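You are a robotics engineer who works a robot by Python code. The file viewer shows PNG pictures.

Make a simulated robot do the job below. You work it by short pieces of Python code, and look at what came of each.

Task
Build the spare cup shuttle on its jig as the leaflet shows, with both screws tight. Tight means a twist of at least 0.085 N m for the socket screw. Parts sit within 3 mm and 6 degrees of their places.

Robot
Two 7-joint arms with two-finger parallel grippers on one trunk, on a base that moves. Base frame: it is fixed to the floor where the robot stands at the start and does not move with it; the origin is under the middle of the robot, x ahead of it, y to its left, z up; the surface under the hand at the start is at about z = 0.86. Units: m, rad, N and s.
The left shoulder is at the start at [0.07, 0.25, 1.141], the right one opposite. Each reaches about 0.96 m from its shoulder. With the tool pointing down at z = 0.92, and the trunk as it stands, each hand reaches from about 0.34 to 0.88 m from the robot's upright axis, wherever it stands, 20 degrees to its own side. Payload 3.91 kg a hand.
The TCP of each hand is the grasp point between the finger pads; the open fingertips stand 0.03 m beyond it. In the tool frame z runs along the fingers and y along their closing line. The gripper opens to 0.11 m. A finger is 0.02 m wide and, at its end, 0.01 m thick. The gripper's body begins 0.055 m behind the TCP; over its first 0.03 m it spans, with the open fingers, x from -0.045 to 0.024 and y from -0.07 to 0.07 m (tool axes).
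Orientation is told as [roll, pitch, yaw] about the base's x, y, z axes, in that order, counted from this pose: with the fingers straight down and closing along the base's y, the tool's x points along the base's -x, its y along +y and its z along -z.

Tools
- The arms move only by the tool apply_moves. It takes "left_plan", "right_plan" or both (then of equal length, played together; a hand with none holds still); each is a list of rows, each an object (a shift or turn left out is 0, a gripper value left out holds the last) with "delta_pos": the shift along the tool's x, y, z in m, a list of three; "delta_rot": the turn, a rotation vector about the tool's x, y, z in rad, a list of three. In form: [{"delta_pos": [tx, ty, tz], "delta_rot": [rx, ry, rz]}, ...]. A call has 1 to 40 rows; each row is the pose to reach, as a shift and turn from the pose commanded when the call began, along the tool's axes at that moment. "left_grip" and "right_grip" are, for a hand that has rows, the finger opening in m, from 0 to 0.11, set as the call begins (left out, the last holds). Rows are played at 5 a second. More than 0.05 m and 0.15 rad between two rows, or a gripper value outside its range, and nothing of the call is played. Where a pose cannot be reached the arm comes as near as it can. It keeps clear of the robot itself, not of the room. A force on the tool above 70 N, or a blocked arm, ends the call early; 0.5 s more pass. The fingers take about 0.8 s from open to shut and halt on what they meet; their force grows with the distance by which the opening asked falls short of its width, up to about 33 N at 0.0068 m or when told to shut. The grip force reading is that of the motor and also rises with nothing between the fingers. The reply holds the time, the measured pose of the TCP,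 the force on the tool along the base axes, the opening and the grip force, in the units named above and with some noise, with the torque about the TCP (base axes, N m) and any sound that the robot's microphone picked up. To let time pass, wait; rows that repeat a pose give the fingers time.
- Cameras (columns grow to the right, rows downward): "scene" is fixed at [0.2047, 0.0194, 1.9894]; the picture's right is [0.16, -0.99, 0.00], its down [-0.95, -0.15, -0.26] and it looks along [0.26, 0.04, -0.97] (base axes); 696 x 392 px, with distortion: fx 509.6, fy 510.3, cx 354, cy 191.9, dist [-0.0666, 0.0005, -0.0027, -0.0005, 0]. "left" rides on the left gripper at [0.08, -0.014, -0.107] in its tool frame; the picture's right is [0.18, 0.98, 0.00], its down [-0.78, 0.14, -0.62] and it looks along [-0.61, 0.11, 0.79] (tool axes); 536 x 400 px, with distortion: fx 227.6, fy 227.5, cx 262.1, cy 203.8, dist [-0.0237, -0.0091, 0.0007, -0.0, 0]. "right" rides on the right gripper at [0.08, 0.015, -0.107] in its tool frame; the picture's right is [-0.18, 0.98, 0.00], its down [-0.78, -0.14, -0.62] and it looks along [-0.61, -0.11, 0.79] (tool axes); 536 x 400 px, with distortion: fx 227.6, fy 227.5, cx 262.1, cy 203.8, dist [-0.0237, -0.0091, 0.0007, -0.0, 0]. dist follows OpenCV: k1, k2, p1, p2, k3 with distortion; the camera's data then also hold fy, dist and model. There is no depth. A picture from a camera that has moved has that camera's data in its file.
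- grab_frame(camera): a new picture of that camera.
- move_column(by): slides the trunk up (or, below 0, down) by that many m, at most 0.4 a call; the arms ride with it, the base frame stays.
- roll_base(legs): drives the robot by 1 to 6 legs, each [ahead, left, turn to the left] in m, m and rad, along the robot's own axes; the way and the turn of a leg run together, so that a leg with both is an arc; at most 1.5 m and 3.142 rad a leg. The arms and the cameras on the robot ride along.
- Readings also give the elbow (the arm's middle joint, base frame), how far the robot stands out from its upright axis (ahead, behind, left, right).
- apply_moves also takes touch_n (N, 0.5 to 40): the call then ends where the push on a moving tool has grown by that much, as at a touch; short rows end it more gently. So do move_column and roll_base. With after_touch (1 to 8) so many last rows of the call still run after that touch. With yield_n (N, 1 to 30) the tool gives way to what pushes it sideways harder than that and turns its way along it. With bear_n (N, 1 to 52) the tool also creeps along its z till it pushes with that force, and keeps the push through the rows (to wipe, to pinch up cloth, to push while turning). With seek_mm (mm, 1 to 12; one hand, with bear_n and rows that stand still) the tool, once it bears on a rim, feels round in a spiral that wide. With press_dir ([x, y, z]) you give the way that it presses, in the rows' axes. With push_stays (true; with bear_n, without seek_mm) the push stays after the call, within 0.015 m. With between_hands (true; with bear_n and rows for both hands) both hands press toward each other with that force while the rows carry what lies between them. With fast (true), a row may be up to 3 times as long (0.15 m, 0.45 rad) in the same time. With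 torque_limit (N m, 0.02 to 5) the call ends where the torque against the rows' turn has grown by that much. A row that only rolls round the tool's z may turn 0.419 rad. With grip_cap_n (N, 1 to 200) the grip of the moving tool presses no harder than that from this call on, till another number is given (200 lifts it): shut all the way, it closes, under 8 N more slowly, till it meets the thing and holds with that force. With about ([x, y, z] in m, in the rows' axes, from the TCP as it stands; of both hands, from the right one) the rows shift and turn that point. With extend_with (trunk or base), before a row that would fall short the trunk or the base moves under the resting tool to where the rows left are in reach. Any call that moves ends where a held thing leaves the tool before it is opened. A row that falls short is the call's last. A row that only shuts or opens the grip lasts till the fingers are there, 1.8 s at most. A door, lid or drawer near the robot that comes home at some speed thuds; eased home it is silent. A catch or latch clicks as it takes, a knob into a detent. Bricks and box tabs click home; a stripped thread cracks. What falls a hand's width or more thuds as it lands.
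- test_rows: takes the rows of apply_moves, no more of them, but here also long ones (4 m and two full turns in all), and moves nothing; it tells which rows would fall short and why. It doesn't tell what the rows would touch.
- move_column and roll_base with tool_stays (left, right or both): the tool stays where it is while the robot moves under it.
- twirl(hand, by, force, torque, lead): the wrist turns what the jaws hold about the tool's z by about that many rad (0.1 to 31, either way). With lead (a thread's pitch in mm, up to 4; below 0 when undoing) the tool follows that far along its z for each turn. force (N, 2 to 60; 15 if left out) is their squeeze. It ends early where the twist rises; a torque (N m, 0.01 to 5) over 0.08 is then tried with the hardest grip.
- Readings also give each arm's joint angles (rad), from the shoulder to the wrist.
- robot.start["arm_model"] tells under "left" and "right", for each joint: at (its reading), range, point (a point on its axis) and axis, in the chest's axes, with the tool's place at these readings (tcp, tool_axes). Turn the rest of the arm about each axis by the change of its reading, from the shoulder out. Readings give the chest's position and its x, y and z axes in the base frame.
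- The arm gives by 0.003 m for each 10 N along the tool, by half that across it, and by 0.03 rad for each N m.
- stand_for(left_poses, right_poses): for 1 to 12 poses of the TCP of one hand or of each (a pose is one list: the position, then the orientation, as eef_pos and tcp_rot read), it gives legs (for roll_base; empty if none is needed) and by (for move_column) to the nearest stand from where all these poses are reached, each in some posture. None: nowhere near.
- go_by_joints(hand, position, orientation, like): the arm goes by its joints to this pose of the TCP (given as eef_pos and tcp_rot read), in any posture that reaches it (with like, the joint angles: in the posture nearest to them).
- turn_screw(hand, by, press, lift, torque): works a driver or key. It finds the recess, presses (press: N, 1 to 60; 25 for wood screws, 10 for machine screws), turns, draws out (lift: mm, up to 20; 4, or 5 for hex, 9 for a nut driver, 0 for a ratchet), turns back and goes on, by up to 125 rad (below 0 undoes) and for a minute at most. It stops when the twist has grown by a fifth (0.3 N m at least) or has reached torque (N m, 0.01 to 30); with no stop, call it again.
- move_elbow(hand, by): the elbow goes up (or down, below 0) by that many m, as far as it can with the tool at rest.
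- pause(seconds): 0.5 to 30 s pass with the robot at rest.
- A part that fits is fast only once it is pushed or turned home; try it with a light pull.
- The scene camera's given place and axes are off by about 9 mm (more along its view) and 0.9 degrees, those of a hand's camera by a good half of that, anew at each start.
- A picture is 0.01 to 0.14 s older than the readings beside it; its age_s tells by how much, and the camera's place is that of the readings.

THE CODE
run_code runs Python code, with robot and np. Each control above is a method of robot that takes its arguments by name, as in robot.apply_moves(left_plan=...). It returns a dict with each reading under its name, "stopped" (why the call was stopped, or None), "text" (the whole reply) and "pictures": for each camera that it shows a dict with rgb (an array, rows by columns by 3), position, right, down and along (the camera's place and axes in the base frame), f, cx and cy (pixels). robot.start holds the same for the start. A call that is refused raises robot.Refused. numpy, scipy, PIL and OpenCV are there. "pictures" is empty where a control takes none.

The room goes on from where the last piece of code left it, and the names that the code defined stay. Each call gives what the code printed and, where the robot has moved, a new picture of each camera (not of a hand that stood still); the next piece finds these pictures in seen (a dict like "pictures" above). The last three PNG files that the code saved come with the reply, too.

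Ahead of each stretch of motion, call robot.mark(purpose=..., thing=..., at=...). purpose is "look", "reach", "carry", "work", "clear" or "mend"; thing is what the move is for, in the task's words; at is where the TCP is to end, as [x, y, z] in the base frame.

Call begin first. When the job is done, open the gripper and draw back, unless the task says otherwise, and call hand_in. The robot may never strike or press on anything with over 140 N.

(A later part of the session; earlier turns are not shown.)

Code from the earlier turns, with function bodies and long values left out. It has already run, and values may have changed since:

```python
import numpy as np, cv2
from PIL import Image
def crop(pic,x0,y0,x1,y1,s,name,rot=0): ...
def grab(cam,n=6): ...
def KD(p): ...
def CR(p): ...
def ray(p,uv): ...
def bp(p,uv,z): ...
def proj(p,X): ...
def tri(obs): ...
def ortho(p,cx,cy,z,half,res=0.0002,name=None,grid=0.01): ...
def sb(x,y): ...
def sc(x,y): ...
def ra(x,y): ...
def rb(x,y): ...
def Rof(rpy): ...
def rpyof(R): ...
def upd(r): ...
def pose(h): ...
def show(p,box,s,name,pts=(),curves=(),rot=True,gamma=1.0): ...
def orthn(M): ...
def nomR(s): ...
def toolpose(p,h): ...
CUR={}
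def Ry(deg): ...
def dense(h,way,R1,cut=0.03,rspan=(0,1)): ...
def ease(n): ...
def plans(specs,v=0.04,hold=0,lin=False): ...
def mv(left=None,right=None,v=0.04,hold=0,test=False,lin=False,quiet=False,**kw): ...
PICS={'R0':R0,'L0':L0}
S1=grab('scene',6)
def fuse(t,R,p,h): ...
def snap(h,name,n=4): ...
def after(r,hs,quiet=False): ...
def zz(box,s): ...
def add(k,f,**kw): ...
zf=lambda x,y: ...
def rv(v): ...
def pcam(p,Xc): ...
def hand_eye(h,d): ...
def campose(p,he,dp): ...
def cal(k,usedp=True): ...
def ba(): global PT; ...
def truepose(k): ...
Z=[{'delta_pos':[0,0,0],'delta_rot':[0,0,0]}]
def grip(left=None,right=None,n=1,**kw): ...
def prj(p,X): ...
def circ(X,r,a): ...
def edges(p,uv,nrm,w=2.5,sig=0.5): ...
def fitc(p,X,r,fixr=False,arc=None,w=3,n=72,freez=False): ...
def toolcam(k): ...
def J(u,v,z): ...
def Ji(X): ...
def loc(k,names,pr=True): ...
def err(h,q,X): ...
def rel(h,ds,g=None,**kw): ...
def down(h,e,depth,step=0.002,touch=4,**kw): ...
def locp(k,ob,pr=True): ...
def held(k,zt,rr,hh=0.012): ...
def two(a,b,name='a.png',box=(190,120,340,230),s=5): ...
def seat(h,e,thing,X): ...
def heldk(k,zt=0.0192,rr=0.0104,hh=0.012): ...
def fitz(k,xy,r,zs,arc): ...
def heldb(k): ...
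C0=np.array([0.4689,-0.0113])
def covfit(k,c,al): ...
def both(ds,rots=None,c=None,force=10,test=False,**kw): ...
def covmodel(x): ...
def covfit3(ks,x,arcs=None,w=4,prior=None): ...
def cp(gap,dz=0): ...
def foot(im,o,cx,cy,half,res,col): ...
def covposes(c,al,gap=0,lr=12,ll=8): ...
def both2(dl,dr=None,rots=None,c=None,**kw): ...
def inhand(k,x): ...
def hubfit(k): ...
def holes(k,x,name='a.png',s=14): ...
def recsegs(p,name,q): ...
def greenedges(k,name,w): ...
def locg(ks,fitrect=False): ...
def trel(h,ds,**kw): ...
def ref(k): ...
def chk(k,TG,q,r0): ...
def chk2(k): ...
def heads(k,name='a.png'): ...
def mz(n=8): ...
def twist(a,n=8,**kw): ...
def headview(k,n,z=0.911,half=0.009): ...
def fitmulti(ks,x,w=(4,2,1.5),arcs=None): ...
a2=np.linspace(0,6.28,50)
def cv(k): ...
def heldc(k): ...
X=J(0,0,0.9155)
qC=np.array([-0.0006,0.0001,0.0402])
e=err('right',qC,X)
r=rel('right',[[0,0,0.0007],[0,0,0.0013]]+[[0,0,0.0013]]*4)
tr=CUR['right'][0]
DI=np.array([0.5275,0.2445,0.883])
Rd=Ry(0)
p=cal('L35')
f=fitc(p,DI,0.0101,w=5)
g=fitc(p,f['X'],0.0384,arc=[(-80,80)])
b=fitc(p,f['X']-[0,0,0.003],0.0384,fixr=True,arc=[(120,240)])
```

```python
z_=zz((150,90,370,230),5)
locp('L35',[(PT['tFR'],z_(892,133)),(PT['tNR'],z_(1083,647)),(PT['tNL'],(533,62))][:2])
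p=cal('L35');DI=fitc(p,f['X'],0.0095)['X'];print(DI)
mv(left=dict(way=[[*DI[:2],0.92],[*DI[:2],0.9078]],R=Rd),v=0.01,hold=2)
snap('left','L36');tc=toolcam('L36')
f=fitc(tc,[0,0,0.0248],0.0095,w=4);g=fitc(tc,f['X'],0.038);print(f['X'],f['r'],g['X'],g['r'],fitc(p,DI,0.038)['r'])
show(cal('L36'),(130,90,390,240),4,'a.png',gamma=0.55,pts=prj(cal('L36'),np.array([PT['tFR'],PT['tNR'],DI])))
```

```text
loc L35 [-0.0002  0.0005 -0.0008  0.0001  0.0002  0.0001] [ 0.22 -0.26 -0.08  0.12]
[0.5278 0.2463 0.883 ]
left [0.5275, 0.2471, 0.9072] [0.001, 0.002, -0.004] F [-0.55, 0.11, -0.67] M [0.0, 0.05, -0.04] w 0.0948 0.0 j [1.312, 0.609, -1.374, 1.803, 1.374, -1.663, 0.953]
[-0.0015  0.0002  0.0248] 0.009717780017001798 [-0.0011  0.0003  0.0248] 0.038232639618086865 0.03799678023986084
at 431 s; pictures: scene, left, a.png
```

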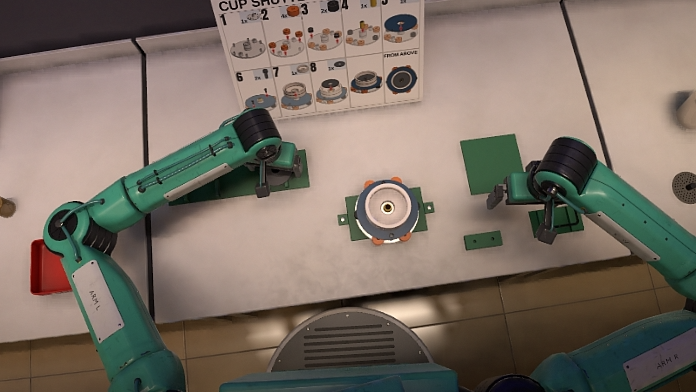

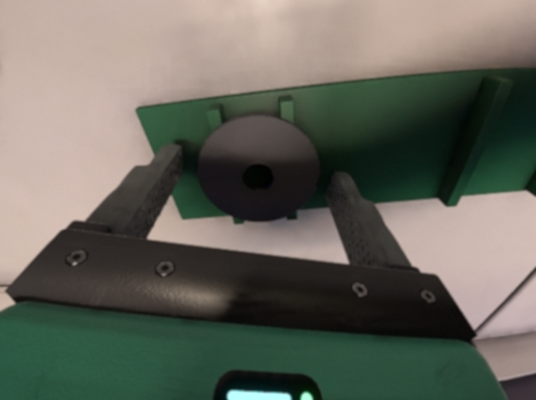

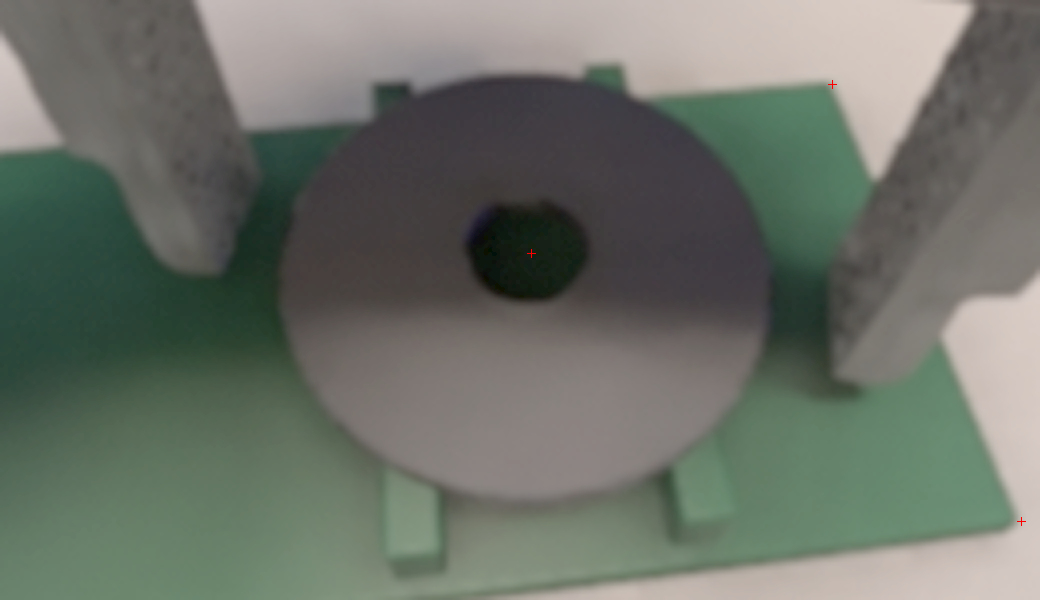

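```python
grip(left=0.066,grip_cap_n=18)
def heldd(k,z=0.024):
    tc=toolcam(k);f=fitc(tc,[-0.001,0,z],0.0096,w=3);g=fitc(tc,f['X'],0.038,arc=[(115,245),(-65,65)]);print('disc',f['X'],f['r'],g['X'],g['r']);return f,g
snap('left','L37');heldd('L37')
robot.mark(purpose='carry',thing='grey disc',at=[float(C0[0]),float(C0[1]),0.97])
rel('left',[[0,0,0.015*s] for s in list(ease(4))+[1]])
snap('left','L38');f,g=heldd('L38')
```

```text
left [0.5274, 0.2471, 0.9075] [0.001, 0.0, -0.004] F [-0.01, 0.08, -0.16] M [0.0, -0.02, 0.03] w 0.0731 16.0 j [1.312, 0.611, -1.372, 1.805, 1.374, -1.662, 0.953]
disc [-0.0009 -0.0002  0.024 ] 0.009667681878163302 [-0.0005 -0.      0.024 ] 0.03804385286127043
left [0.5272, 0.245, 0.9231] [-0.002, 0.001, -0.002] F [-0.8, 0.7, -0.2] M [0.01, -0.02, 0.0] w 0.073 15.7 j [1.33, 0.607, -1.36, 1.806, 1.393, -1.682, 0.956]
disc [-0.0011 -0.0001  0.024 ] 0.009869465754658458 [-0.0003 -0.      0.024 ] 0.03799055475364477
at 434 s; pictures: scene, left
```

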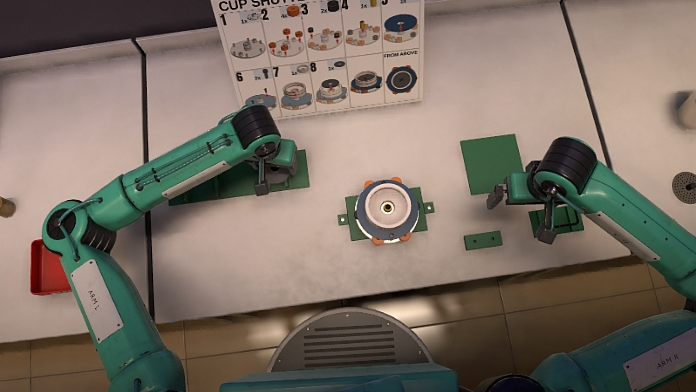

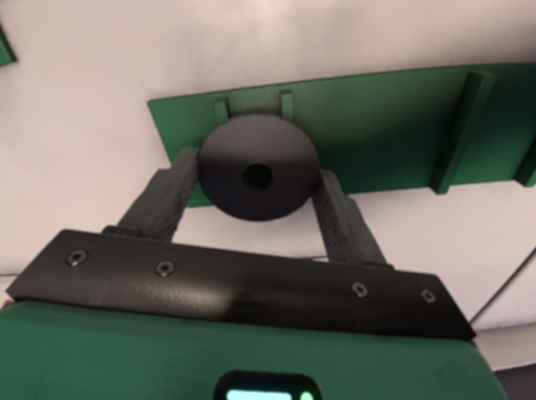

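```python
qD=np.array([-0.0007,0,0.029]);X=J(0,0,0.9395);G=X-Rd@qD;tl=CUR['left'][0]
mv(left=dict(way=[[0.51,0.17,0.93],[0.495,0.11,0.982],[*G[:2],0.982],[*G[:2],0.974]],R=Rd,cut=0.03),v=0.025,hold=2)
snap('left','L39');snap('right','R62');locg(['L39','R61','R62']);f,g=heldd('L39');CUR['left']=truepose('L39');e=err('left',qD,X);p=cal('L39')
rim=fitc(p,X,0.0472,fixr=True,arc=[(120,240)]);print('rim',rim['X'],rim['med'])
cupin=fitc(cal('R61'),X,0.0394);print('cup mouth',cupin['X'],cupin['r'],cupin['med'])
show(p,(130,50,390,240),4,'a.png',gamma=0.6,curves=[prj(p,circ(X,0.0472,a2)),prj(p,circ(X,0.0394,a2))],pts=prj(p,np.array([[*PT['bossN'][:2],0.911],PT['jNL'],PT['jNR'],PT['tabL']])))
```

```text
left [0.4697, -0.0103, 0.9738] [0.0, 0.001, -0.002] F [-0.35, -0.31, -0.92] M [0.01, 0.0, 0.0] w 0.073 16.0 j [1.449, 0.073, -1.417, 1.754, 1.471, -1.733, 1.454]
locg L39 [ 0.0002 -0.0012  0.0001 -0.0013 -0.0003 -0.0008] [23, 22, 52] [ 0.4698 -0.0114  0.9739]
locg R61 [-0.0009 -0.0007 -0.001  -0.0006 -0.0002  0.0013] [30, 23, 96] [ 0.4889 -0.2609  1.0496]
locg R62 [-0.001  -0.0001 -0.0011 -0.0004 -0.0002  0.0017] [30, 23, 96] [ 0.4889 -0.2605  1.0496]
disc [-0.0003  0.0006  0.024 ] 0.009252579257570243 [-0.0004 -0.0003  0.024 ] 0.03784725208901293
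err mm [ 1.58 -0.12  5.41]
rim [ 0.468  -0.0114  0.9395] 0.3151733425621747
cup mouth [ 0.4686 -0.0121  0.9395] 0.039353809372086206 0.09708634916126457
at 438 s; pictures: scene, left, a.png
```

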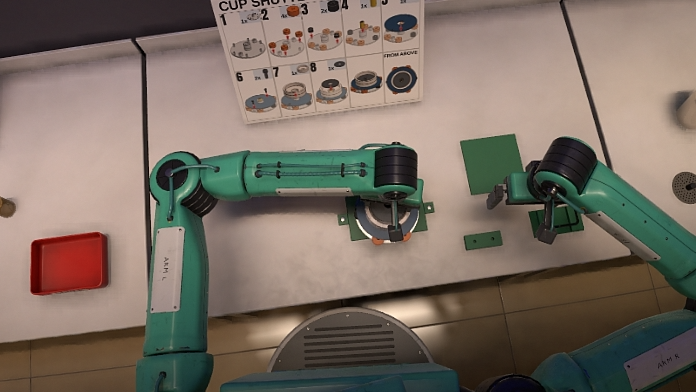

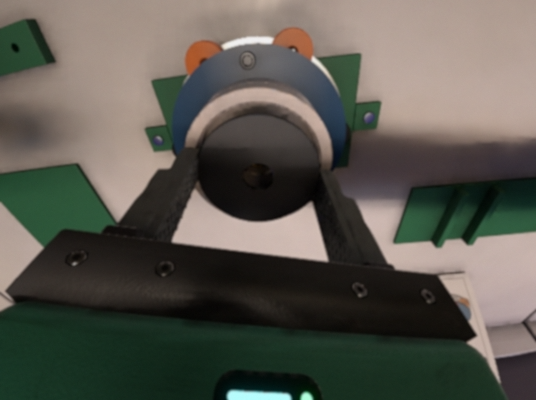

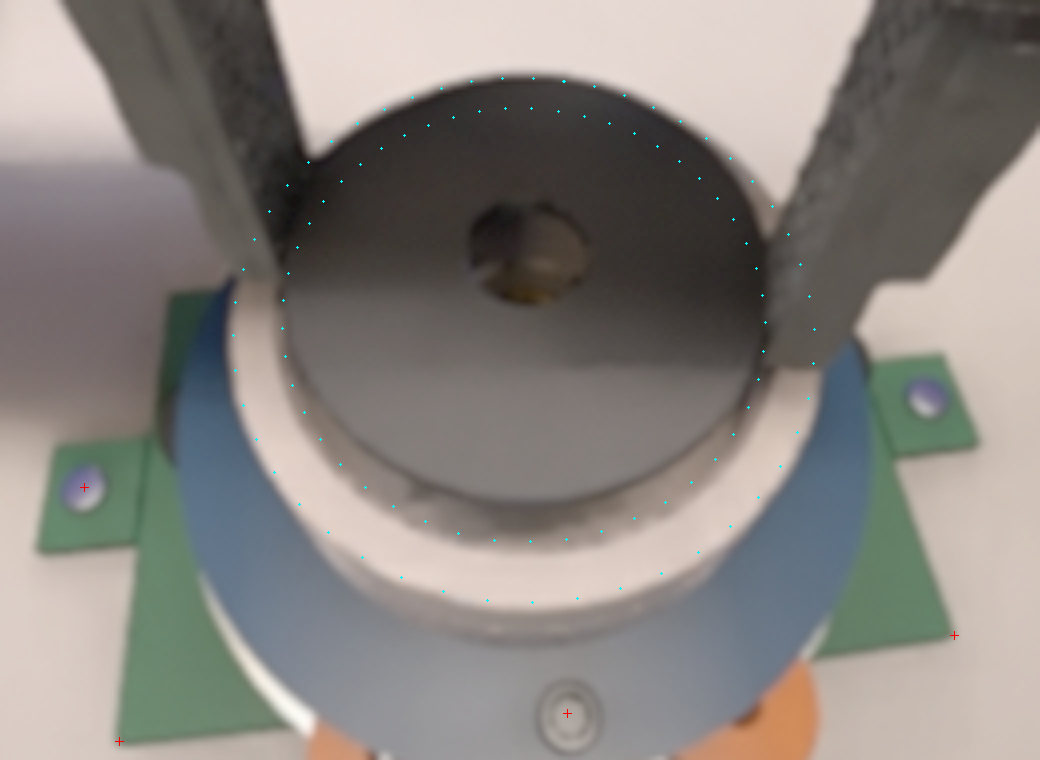

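```python
r=down('left',np.array([0.0019,0,0]),0.0052,step=0.001,touch=2.5)
snap('left','L40');snap('right','R63');locg(['L40','R63']);f,g=heldd('L40');CUR['left']=truepose('L40');p=cal('L40')
rim=fitc(p,X,0.0472,fixr=True,arc=[(120,240)]);ri=fitc(p,X,0.0394,fixr=True,arc=[(130,230)],w=2);print('rim',rim['X'],rim['med'],ri['X'],ri['med']);e=err('left',[-0.0005,0,0.029],rim['X'])
Image.fromarray(np.hstack([show(p,(160,80,360,240),4,None,gamma=0.6),show(PICS['R63'],(400,20,536,180),4,None,gamma=0.6)])).save('a.png')
```

```text
left [0.4681, -0.0116, 0.9699] [-0.002, 0.001, -0.002] F [-0.1, 0.3, 0.3] M [-0.02, -0.02, 0.02] w 0.073 16.5 j [1.443, 0.075, -1.421, 1.761, 1.466, -1.73, 1.457]
STOP: stopped in row 7 (left hand): the force on the tool changed by as much as was asked; the commanded pose now lies on the row's line, as far along as the tool got {'stopped in row 7 (left hand)': "the force on the tool changed by as much as was asked; the commanded pose now lies on the row's line, as far along as the tool got"}
locg L40 [-0.     -0.      0.0005 -0.0007 -0.0002 -0.0011] [23, 21, 51] [ 0.468  -0.0115  0.9705]
locg R63 [-0.0008 -0.0001 -0.0012 -0.0003 -0.0002  0.0015] [30, 23, 96] [ 0.489  -0.2607  1.0492]
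disc [-0.0008  0.      0.024 ] 0.00963846594030908 [-0.0004 -0.      0.024 ] 0.03796071100408533
rim [ 0.4681 -0.0118  0.9395] 0.2817975723868652 [ 0.4677 -0.0109  0.9395] 0.2357570041955705
err mm [0.38 0.16 2.01]
at 440 s; pictures: scene, left, a.png
```

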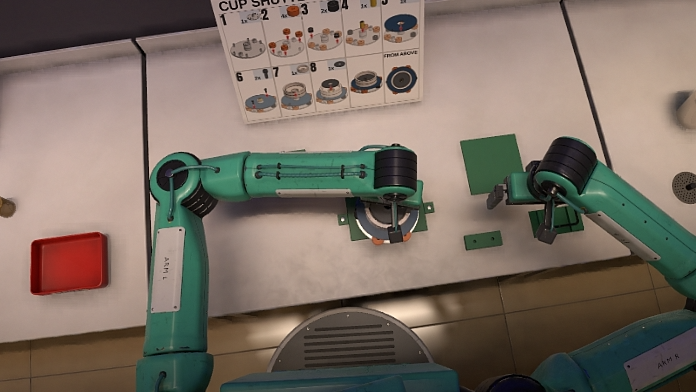

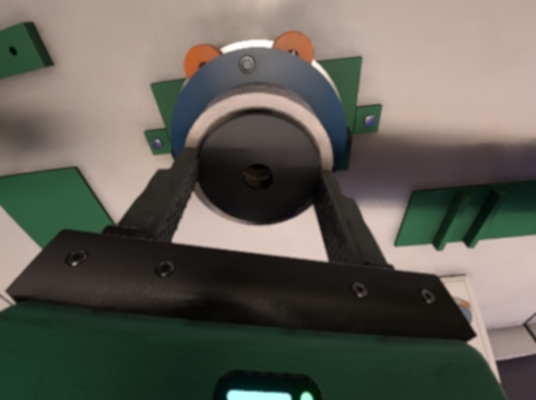

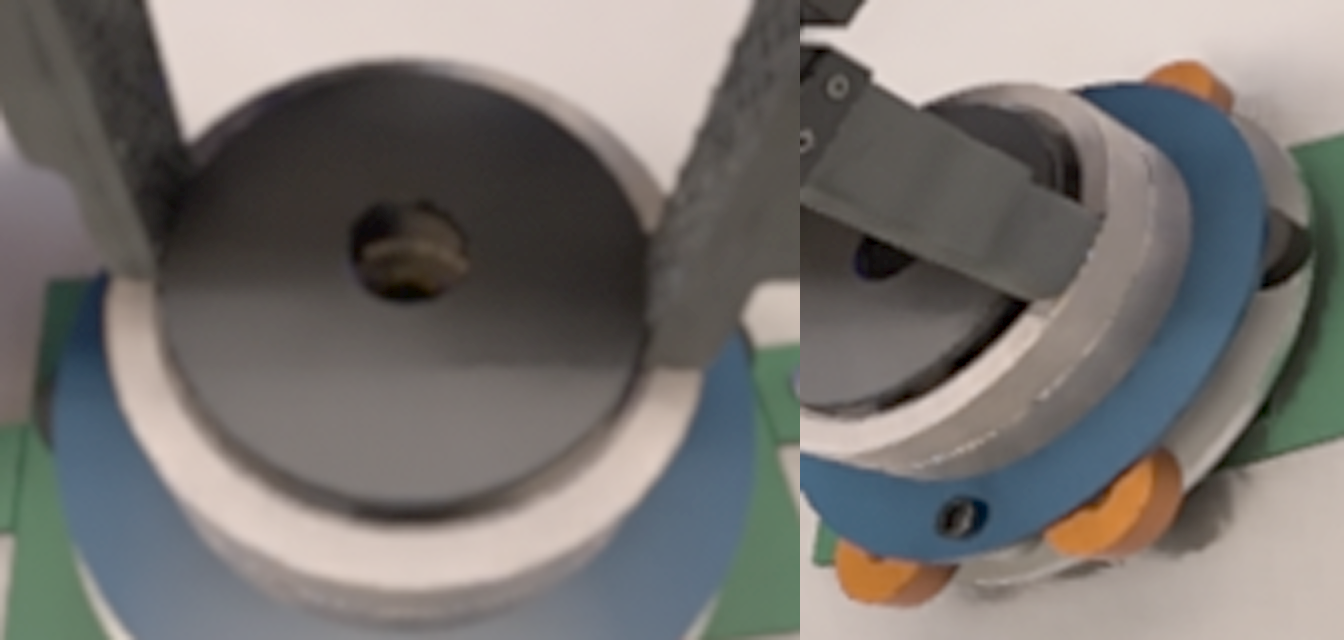

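```python
robot.mark(purpose='clear',thing='grey disc',at=[0.468,-0.0116,0.97])
r=grip(left=0.080,n=3)
snap('left','L41');snap('right','R64');locg(['L41','R64']);p=cal('L41')
Image.fromarray(np.hstack([show(p,(160,80,360,240),4,None,gamma=0.6),show(PICS['R64'],(400,20,536,180),4,None,gamma=0.6)])).save('a.png')
```

```text
left [0.4681, -0.0115, 0.9701] [-0.002, -0.005, 0.005] F [-0.05, 0.33, 0.2] M [0.0, 0.0, -0.01] w 0.0799 0.0 j [1.443, 0.073, -1.421, 1.763, 1.464, -1.73, 1.464]
locg L41 [-0.0001  0.0001  0.0005  0.0001  0.0002 -0.0015] [22, 22, 48] [ 0.4678 -0.0114  0.9706]
locg R64 [-0.0009 -0.0002 -0.001  -0.0004 -0.0002  0.0015] [29, 23, 96] [ 0.4889 -0.2606  1.0495]
at 441 s; pictures: scene, left, a.png
```

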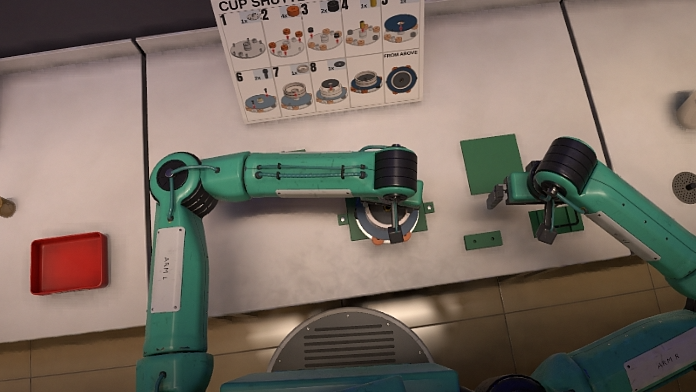

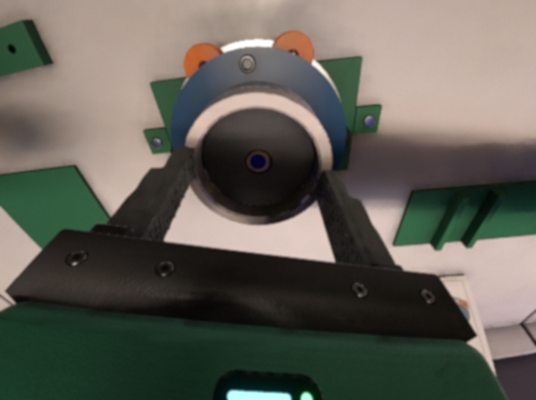

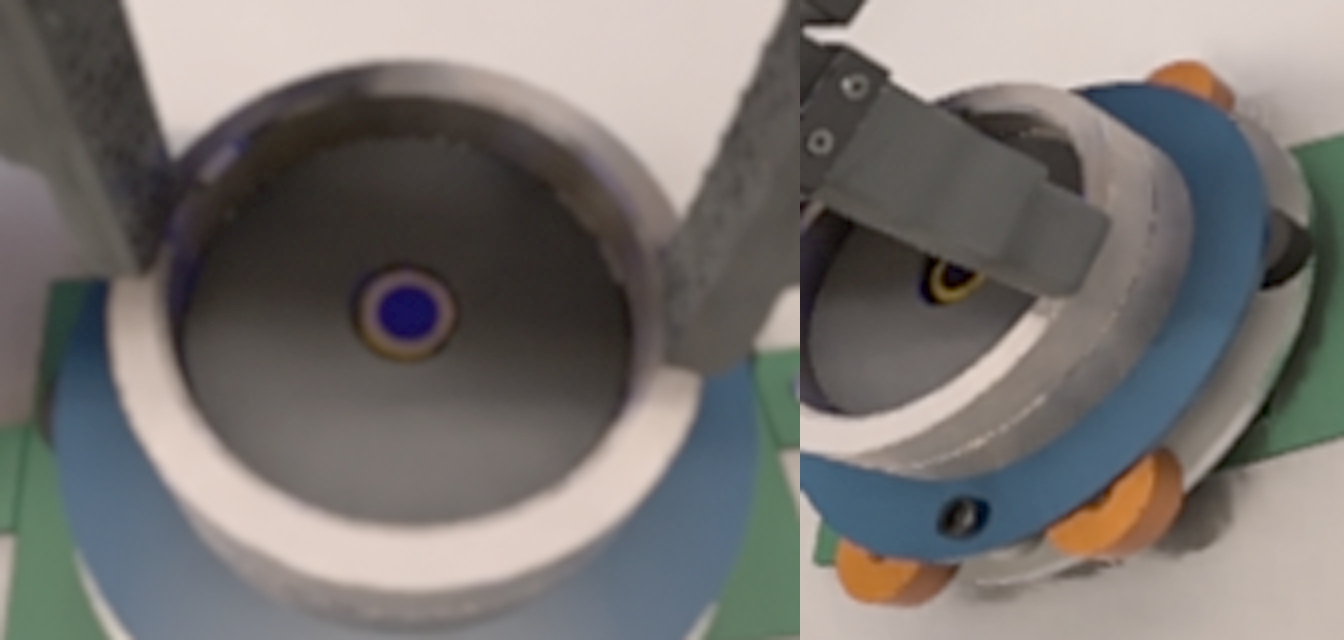

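```python
print(r['text'][-200:])
p=cal('L41');fb=fitc(p,PT['bush'],0.0058);fh=fitc(p,fb['X'],0.0102,w=1.5);print(fb['X'],fb['r'],fh['X'],fh['r'])
for k,arcs in(('L41',[(-90,-50),(-50,-15),(-15,15),(15,50),(50,90)]),('R64',[(130,160),(160,185)])):
    for arc in arcs: print(k,arc,fitz(k,fb['X'][:2] if k=='L41' else C0,0.0385,np.arange(0.915,0.934,0.0003),arc))
Image.fromarray(np.hstack([show(p,(180,90,340,230),5,None,gamma=0.45,curves=[prj(p,circ([*fb['X'][:2],0.926],0.038,a2))])])).save('a.png')
```

```text
ing: [0.0001, 0.0003, 0.209]
stands out: [0.533, 0.29, 0.322, 0.711]
chest position: [0.004, -0.0004, 1.1534]
chest axes: [[0.9782, 0.2074, -0.0034], [-0.2074, 0.9782, 0.0018], [0.0037, -0.0011, 1.0]]
[ 0.4686 -0.0119  0.9259] 0.005428629606589549 [ 0.4688 -0.0114  0.9259] 0.009922106967548552
L41 (-90, -50) (np.float64(0.9266999999999987), np.float64(9.95921351067791))
L41 (-50, -15) (np.float64(0.9260999999999988), np.float64(5.876830185085661))
L41 (-15, 15) (np.float64(0.9263999999999988), np.float64(5.527636836779182))
L41 (15, 50) (np.float64(0.9266999999999987), np.float64(4.510357784980771))
L41 (50, 90) (np.float64(0.9302999999999984), np.float64(2.6417059779583822))
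R64 (130, 160) (np.float64(0.9269999999999987), np.float64(24.45413596411786))
R64 (160, 185) (np.float64(0.933599999999998), np.float64(84.66082933587232))
at 441 s; pictures: a.png
```

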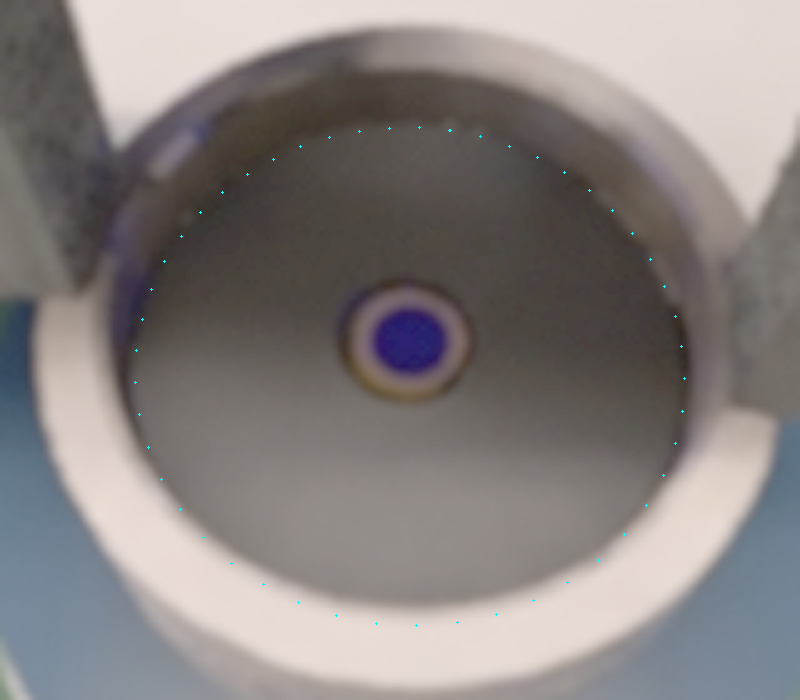

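```python
robot.mark(purpose='work',thing='grey disc',at=[0.4685,-0.0115,0.956])
rel('left',[[0.0004,0,0.003]]*4,g=0.03)
r=rel('left',[[0,0,-z] for z in(0.004,0.008,0.012,0.015,0.017,0.019,0.021,0.023)],touch_n=9)
snap('left','L42');locg(['L42']);p=cal('L42')
show(p,(180,100,340,240),5,'a.png',gamma=0.5)
```

```text
left [0.4694, -0.0113, 0.9737] [0.003, -0.007, 0.005] F [-0.26, 0.01, -0.06] M [0.02, -0.03, 0.01] w 0.0449 0.0 j [1.449, 0.073, -1.419, 1.763, 1.466, -1.735, 1.466]
left [0.4661, -0.0105, 0.9571] [0.003, -0.001, 0.005] F [-0.4, -0.2, 1.0] M [-0.01, -0.03, 0.0] w 0.0298 0.1 j [1.424, 0.077, -1.436, 1.761, 1.443, -1.719, 1.461]
STOP: stopped in row 8 (left hand): the force on the tool changed by as much as was asked; the commanded pose now lies on the row's line, as far along as the tool got {'stopped in row 8 (left hand)': "the force on the tool changed by as much as was asked; the commanded pose now lies on the row's line, as far along as the tool got"}
locg L42 [ 0.0016 -0.0007  0.0007 -0.0015 -0.0008 -0.0016] [22, 22, 44] [ 0.4679 -0.0111  0.9579]
at 444 s; pictures: scene, left, a.png
```

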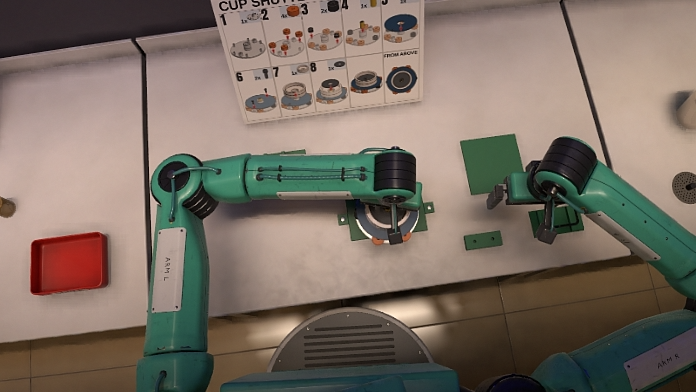

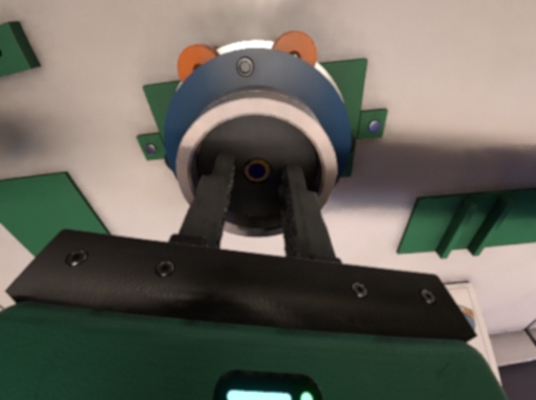

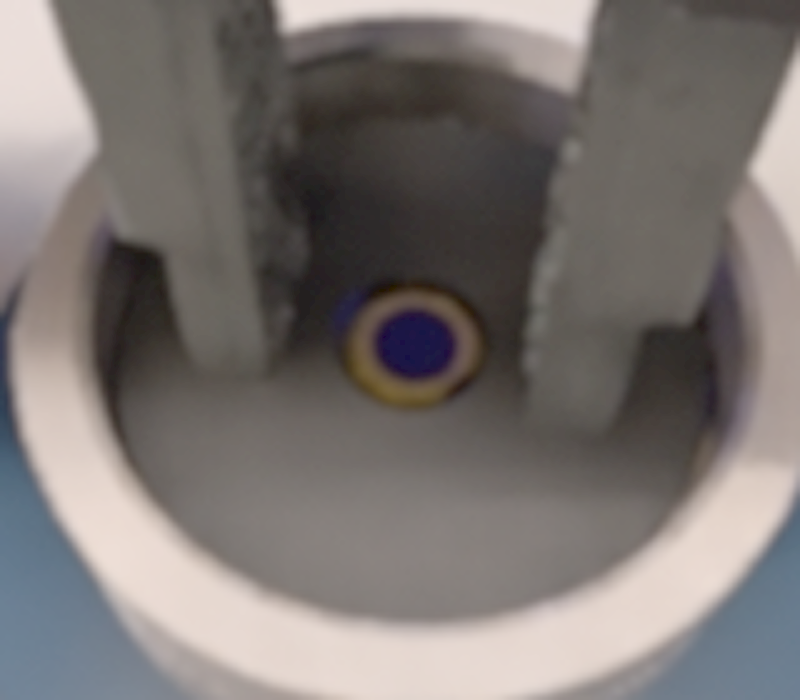

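```python
robot.mark(purpose='clear',thing='cup shuttle',at=[0.44,0.22,1.06])
rel('left',[[0,0,0.006],[0,0,0.018],[0,0,0.03]])
tl=CUR['left'][0]
mv(left=dict(way=[tl+[0,0,0.025],[0.44,0.22,1.06]],R=Ry(-15),g=0.11),v=0.04,hold=1)
snap('left','L43');snap('right','R65',6);S4=grab('scene',6)
Image.fromarray(np.hstack([show(S4,(330,160,450,260),6,None,rot=False),show(PICS['R65'],(380,20,536,170),4,None,gamma=0.7)])).save('a.png')
d=np.abs(S4['f32']-S1['f32']).max(2);Image.fromarray(np.clip(d*3,0,255).astype(np.uint8)).save('b.png')
```

```text
left [0.469, -0.011, 0.9878] [0.003, -0.001, 0.005] F [-0.1, 0.4, 0.2] M [0.0, -0.05, 0.0] w 0.0298 0.0 j [1.461, 0.07, -1.395, 1.759, 1.487, -1.756, 1.464]
left [0.4386, 0.2185, 1.0585] [-0.002, -0.005, -0.26] F [0.0, -0.7, 0.4] M [0.02, 0.0, -0.01] w 0.1101 0.1 j [1.609, 0.658, -1.342, 2.063, 1.714, -1.772, 0.951]
at 447 s; pictures: scene, left, a.png, b.png
```

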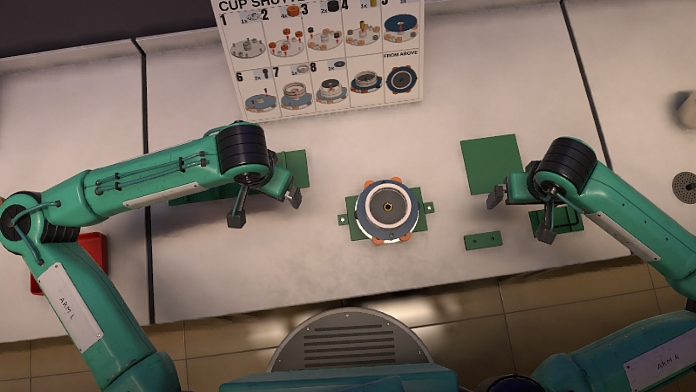

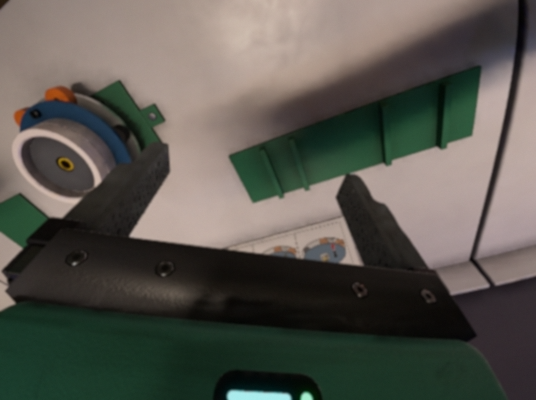

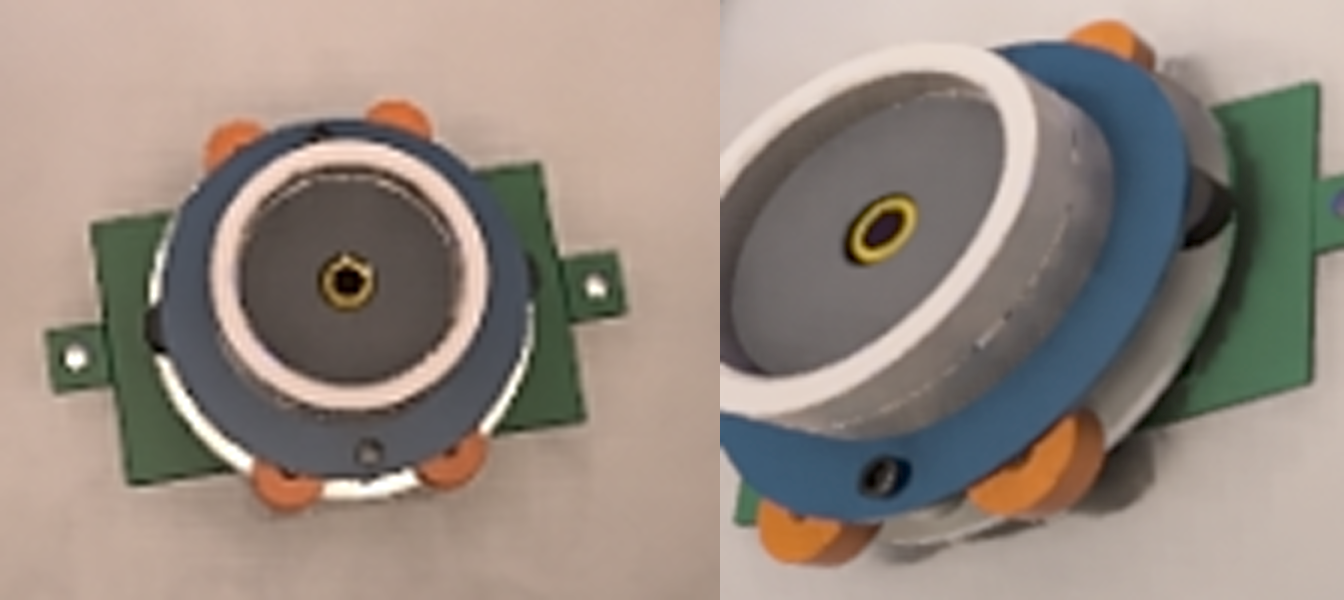

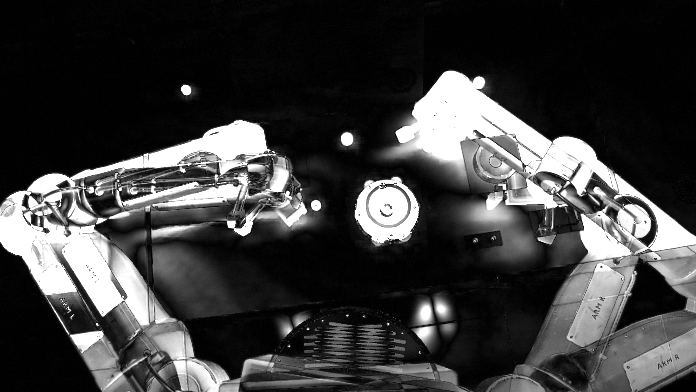

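Request:
hand_in()

```text
Handed in.
```

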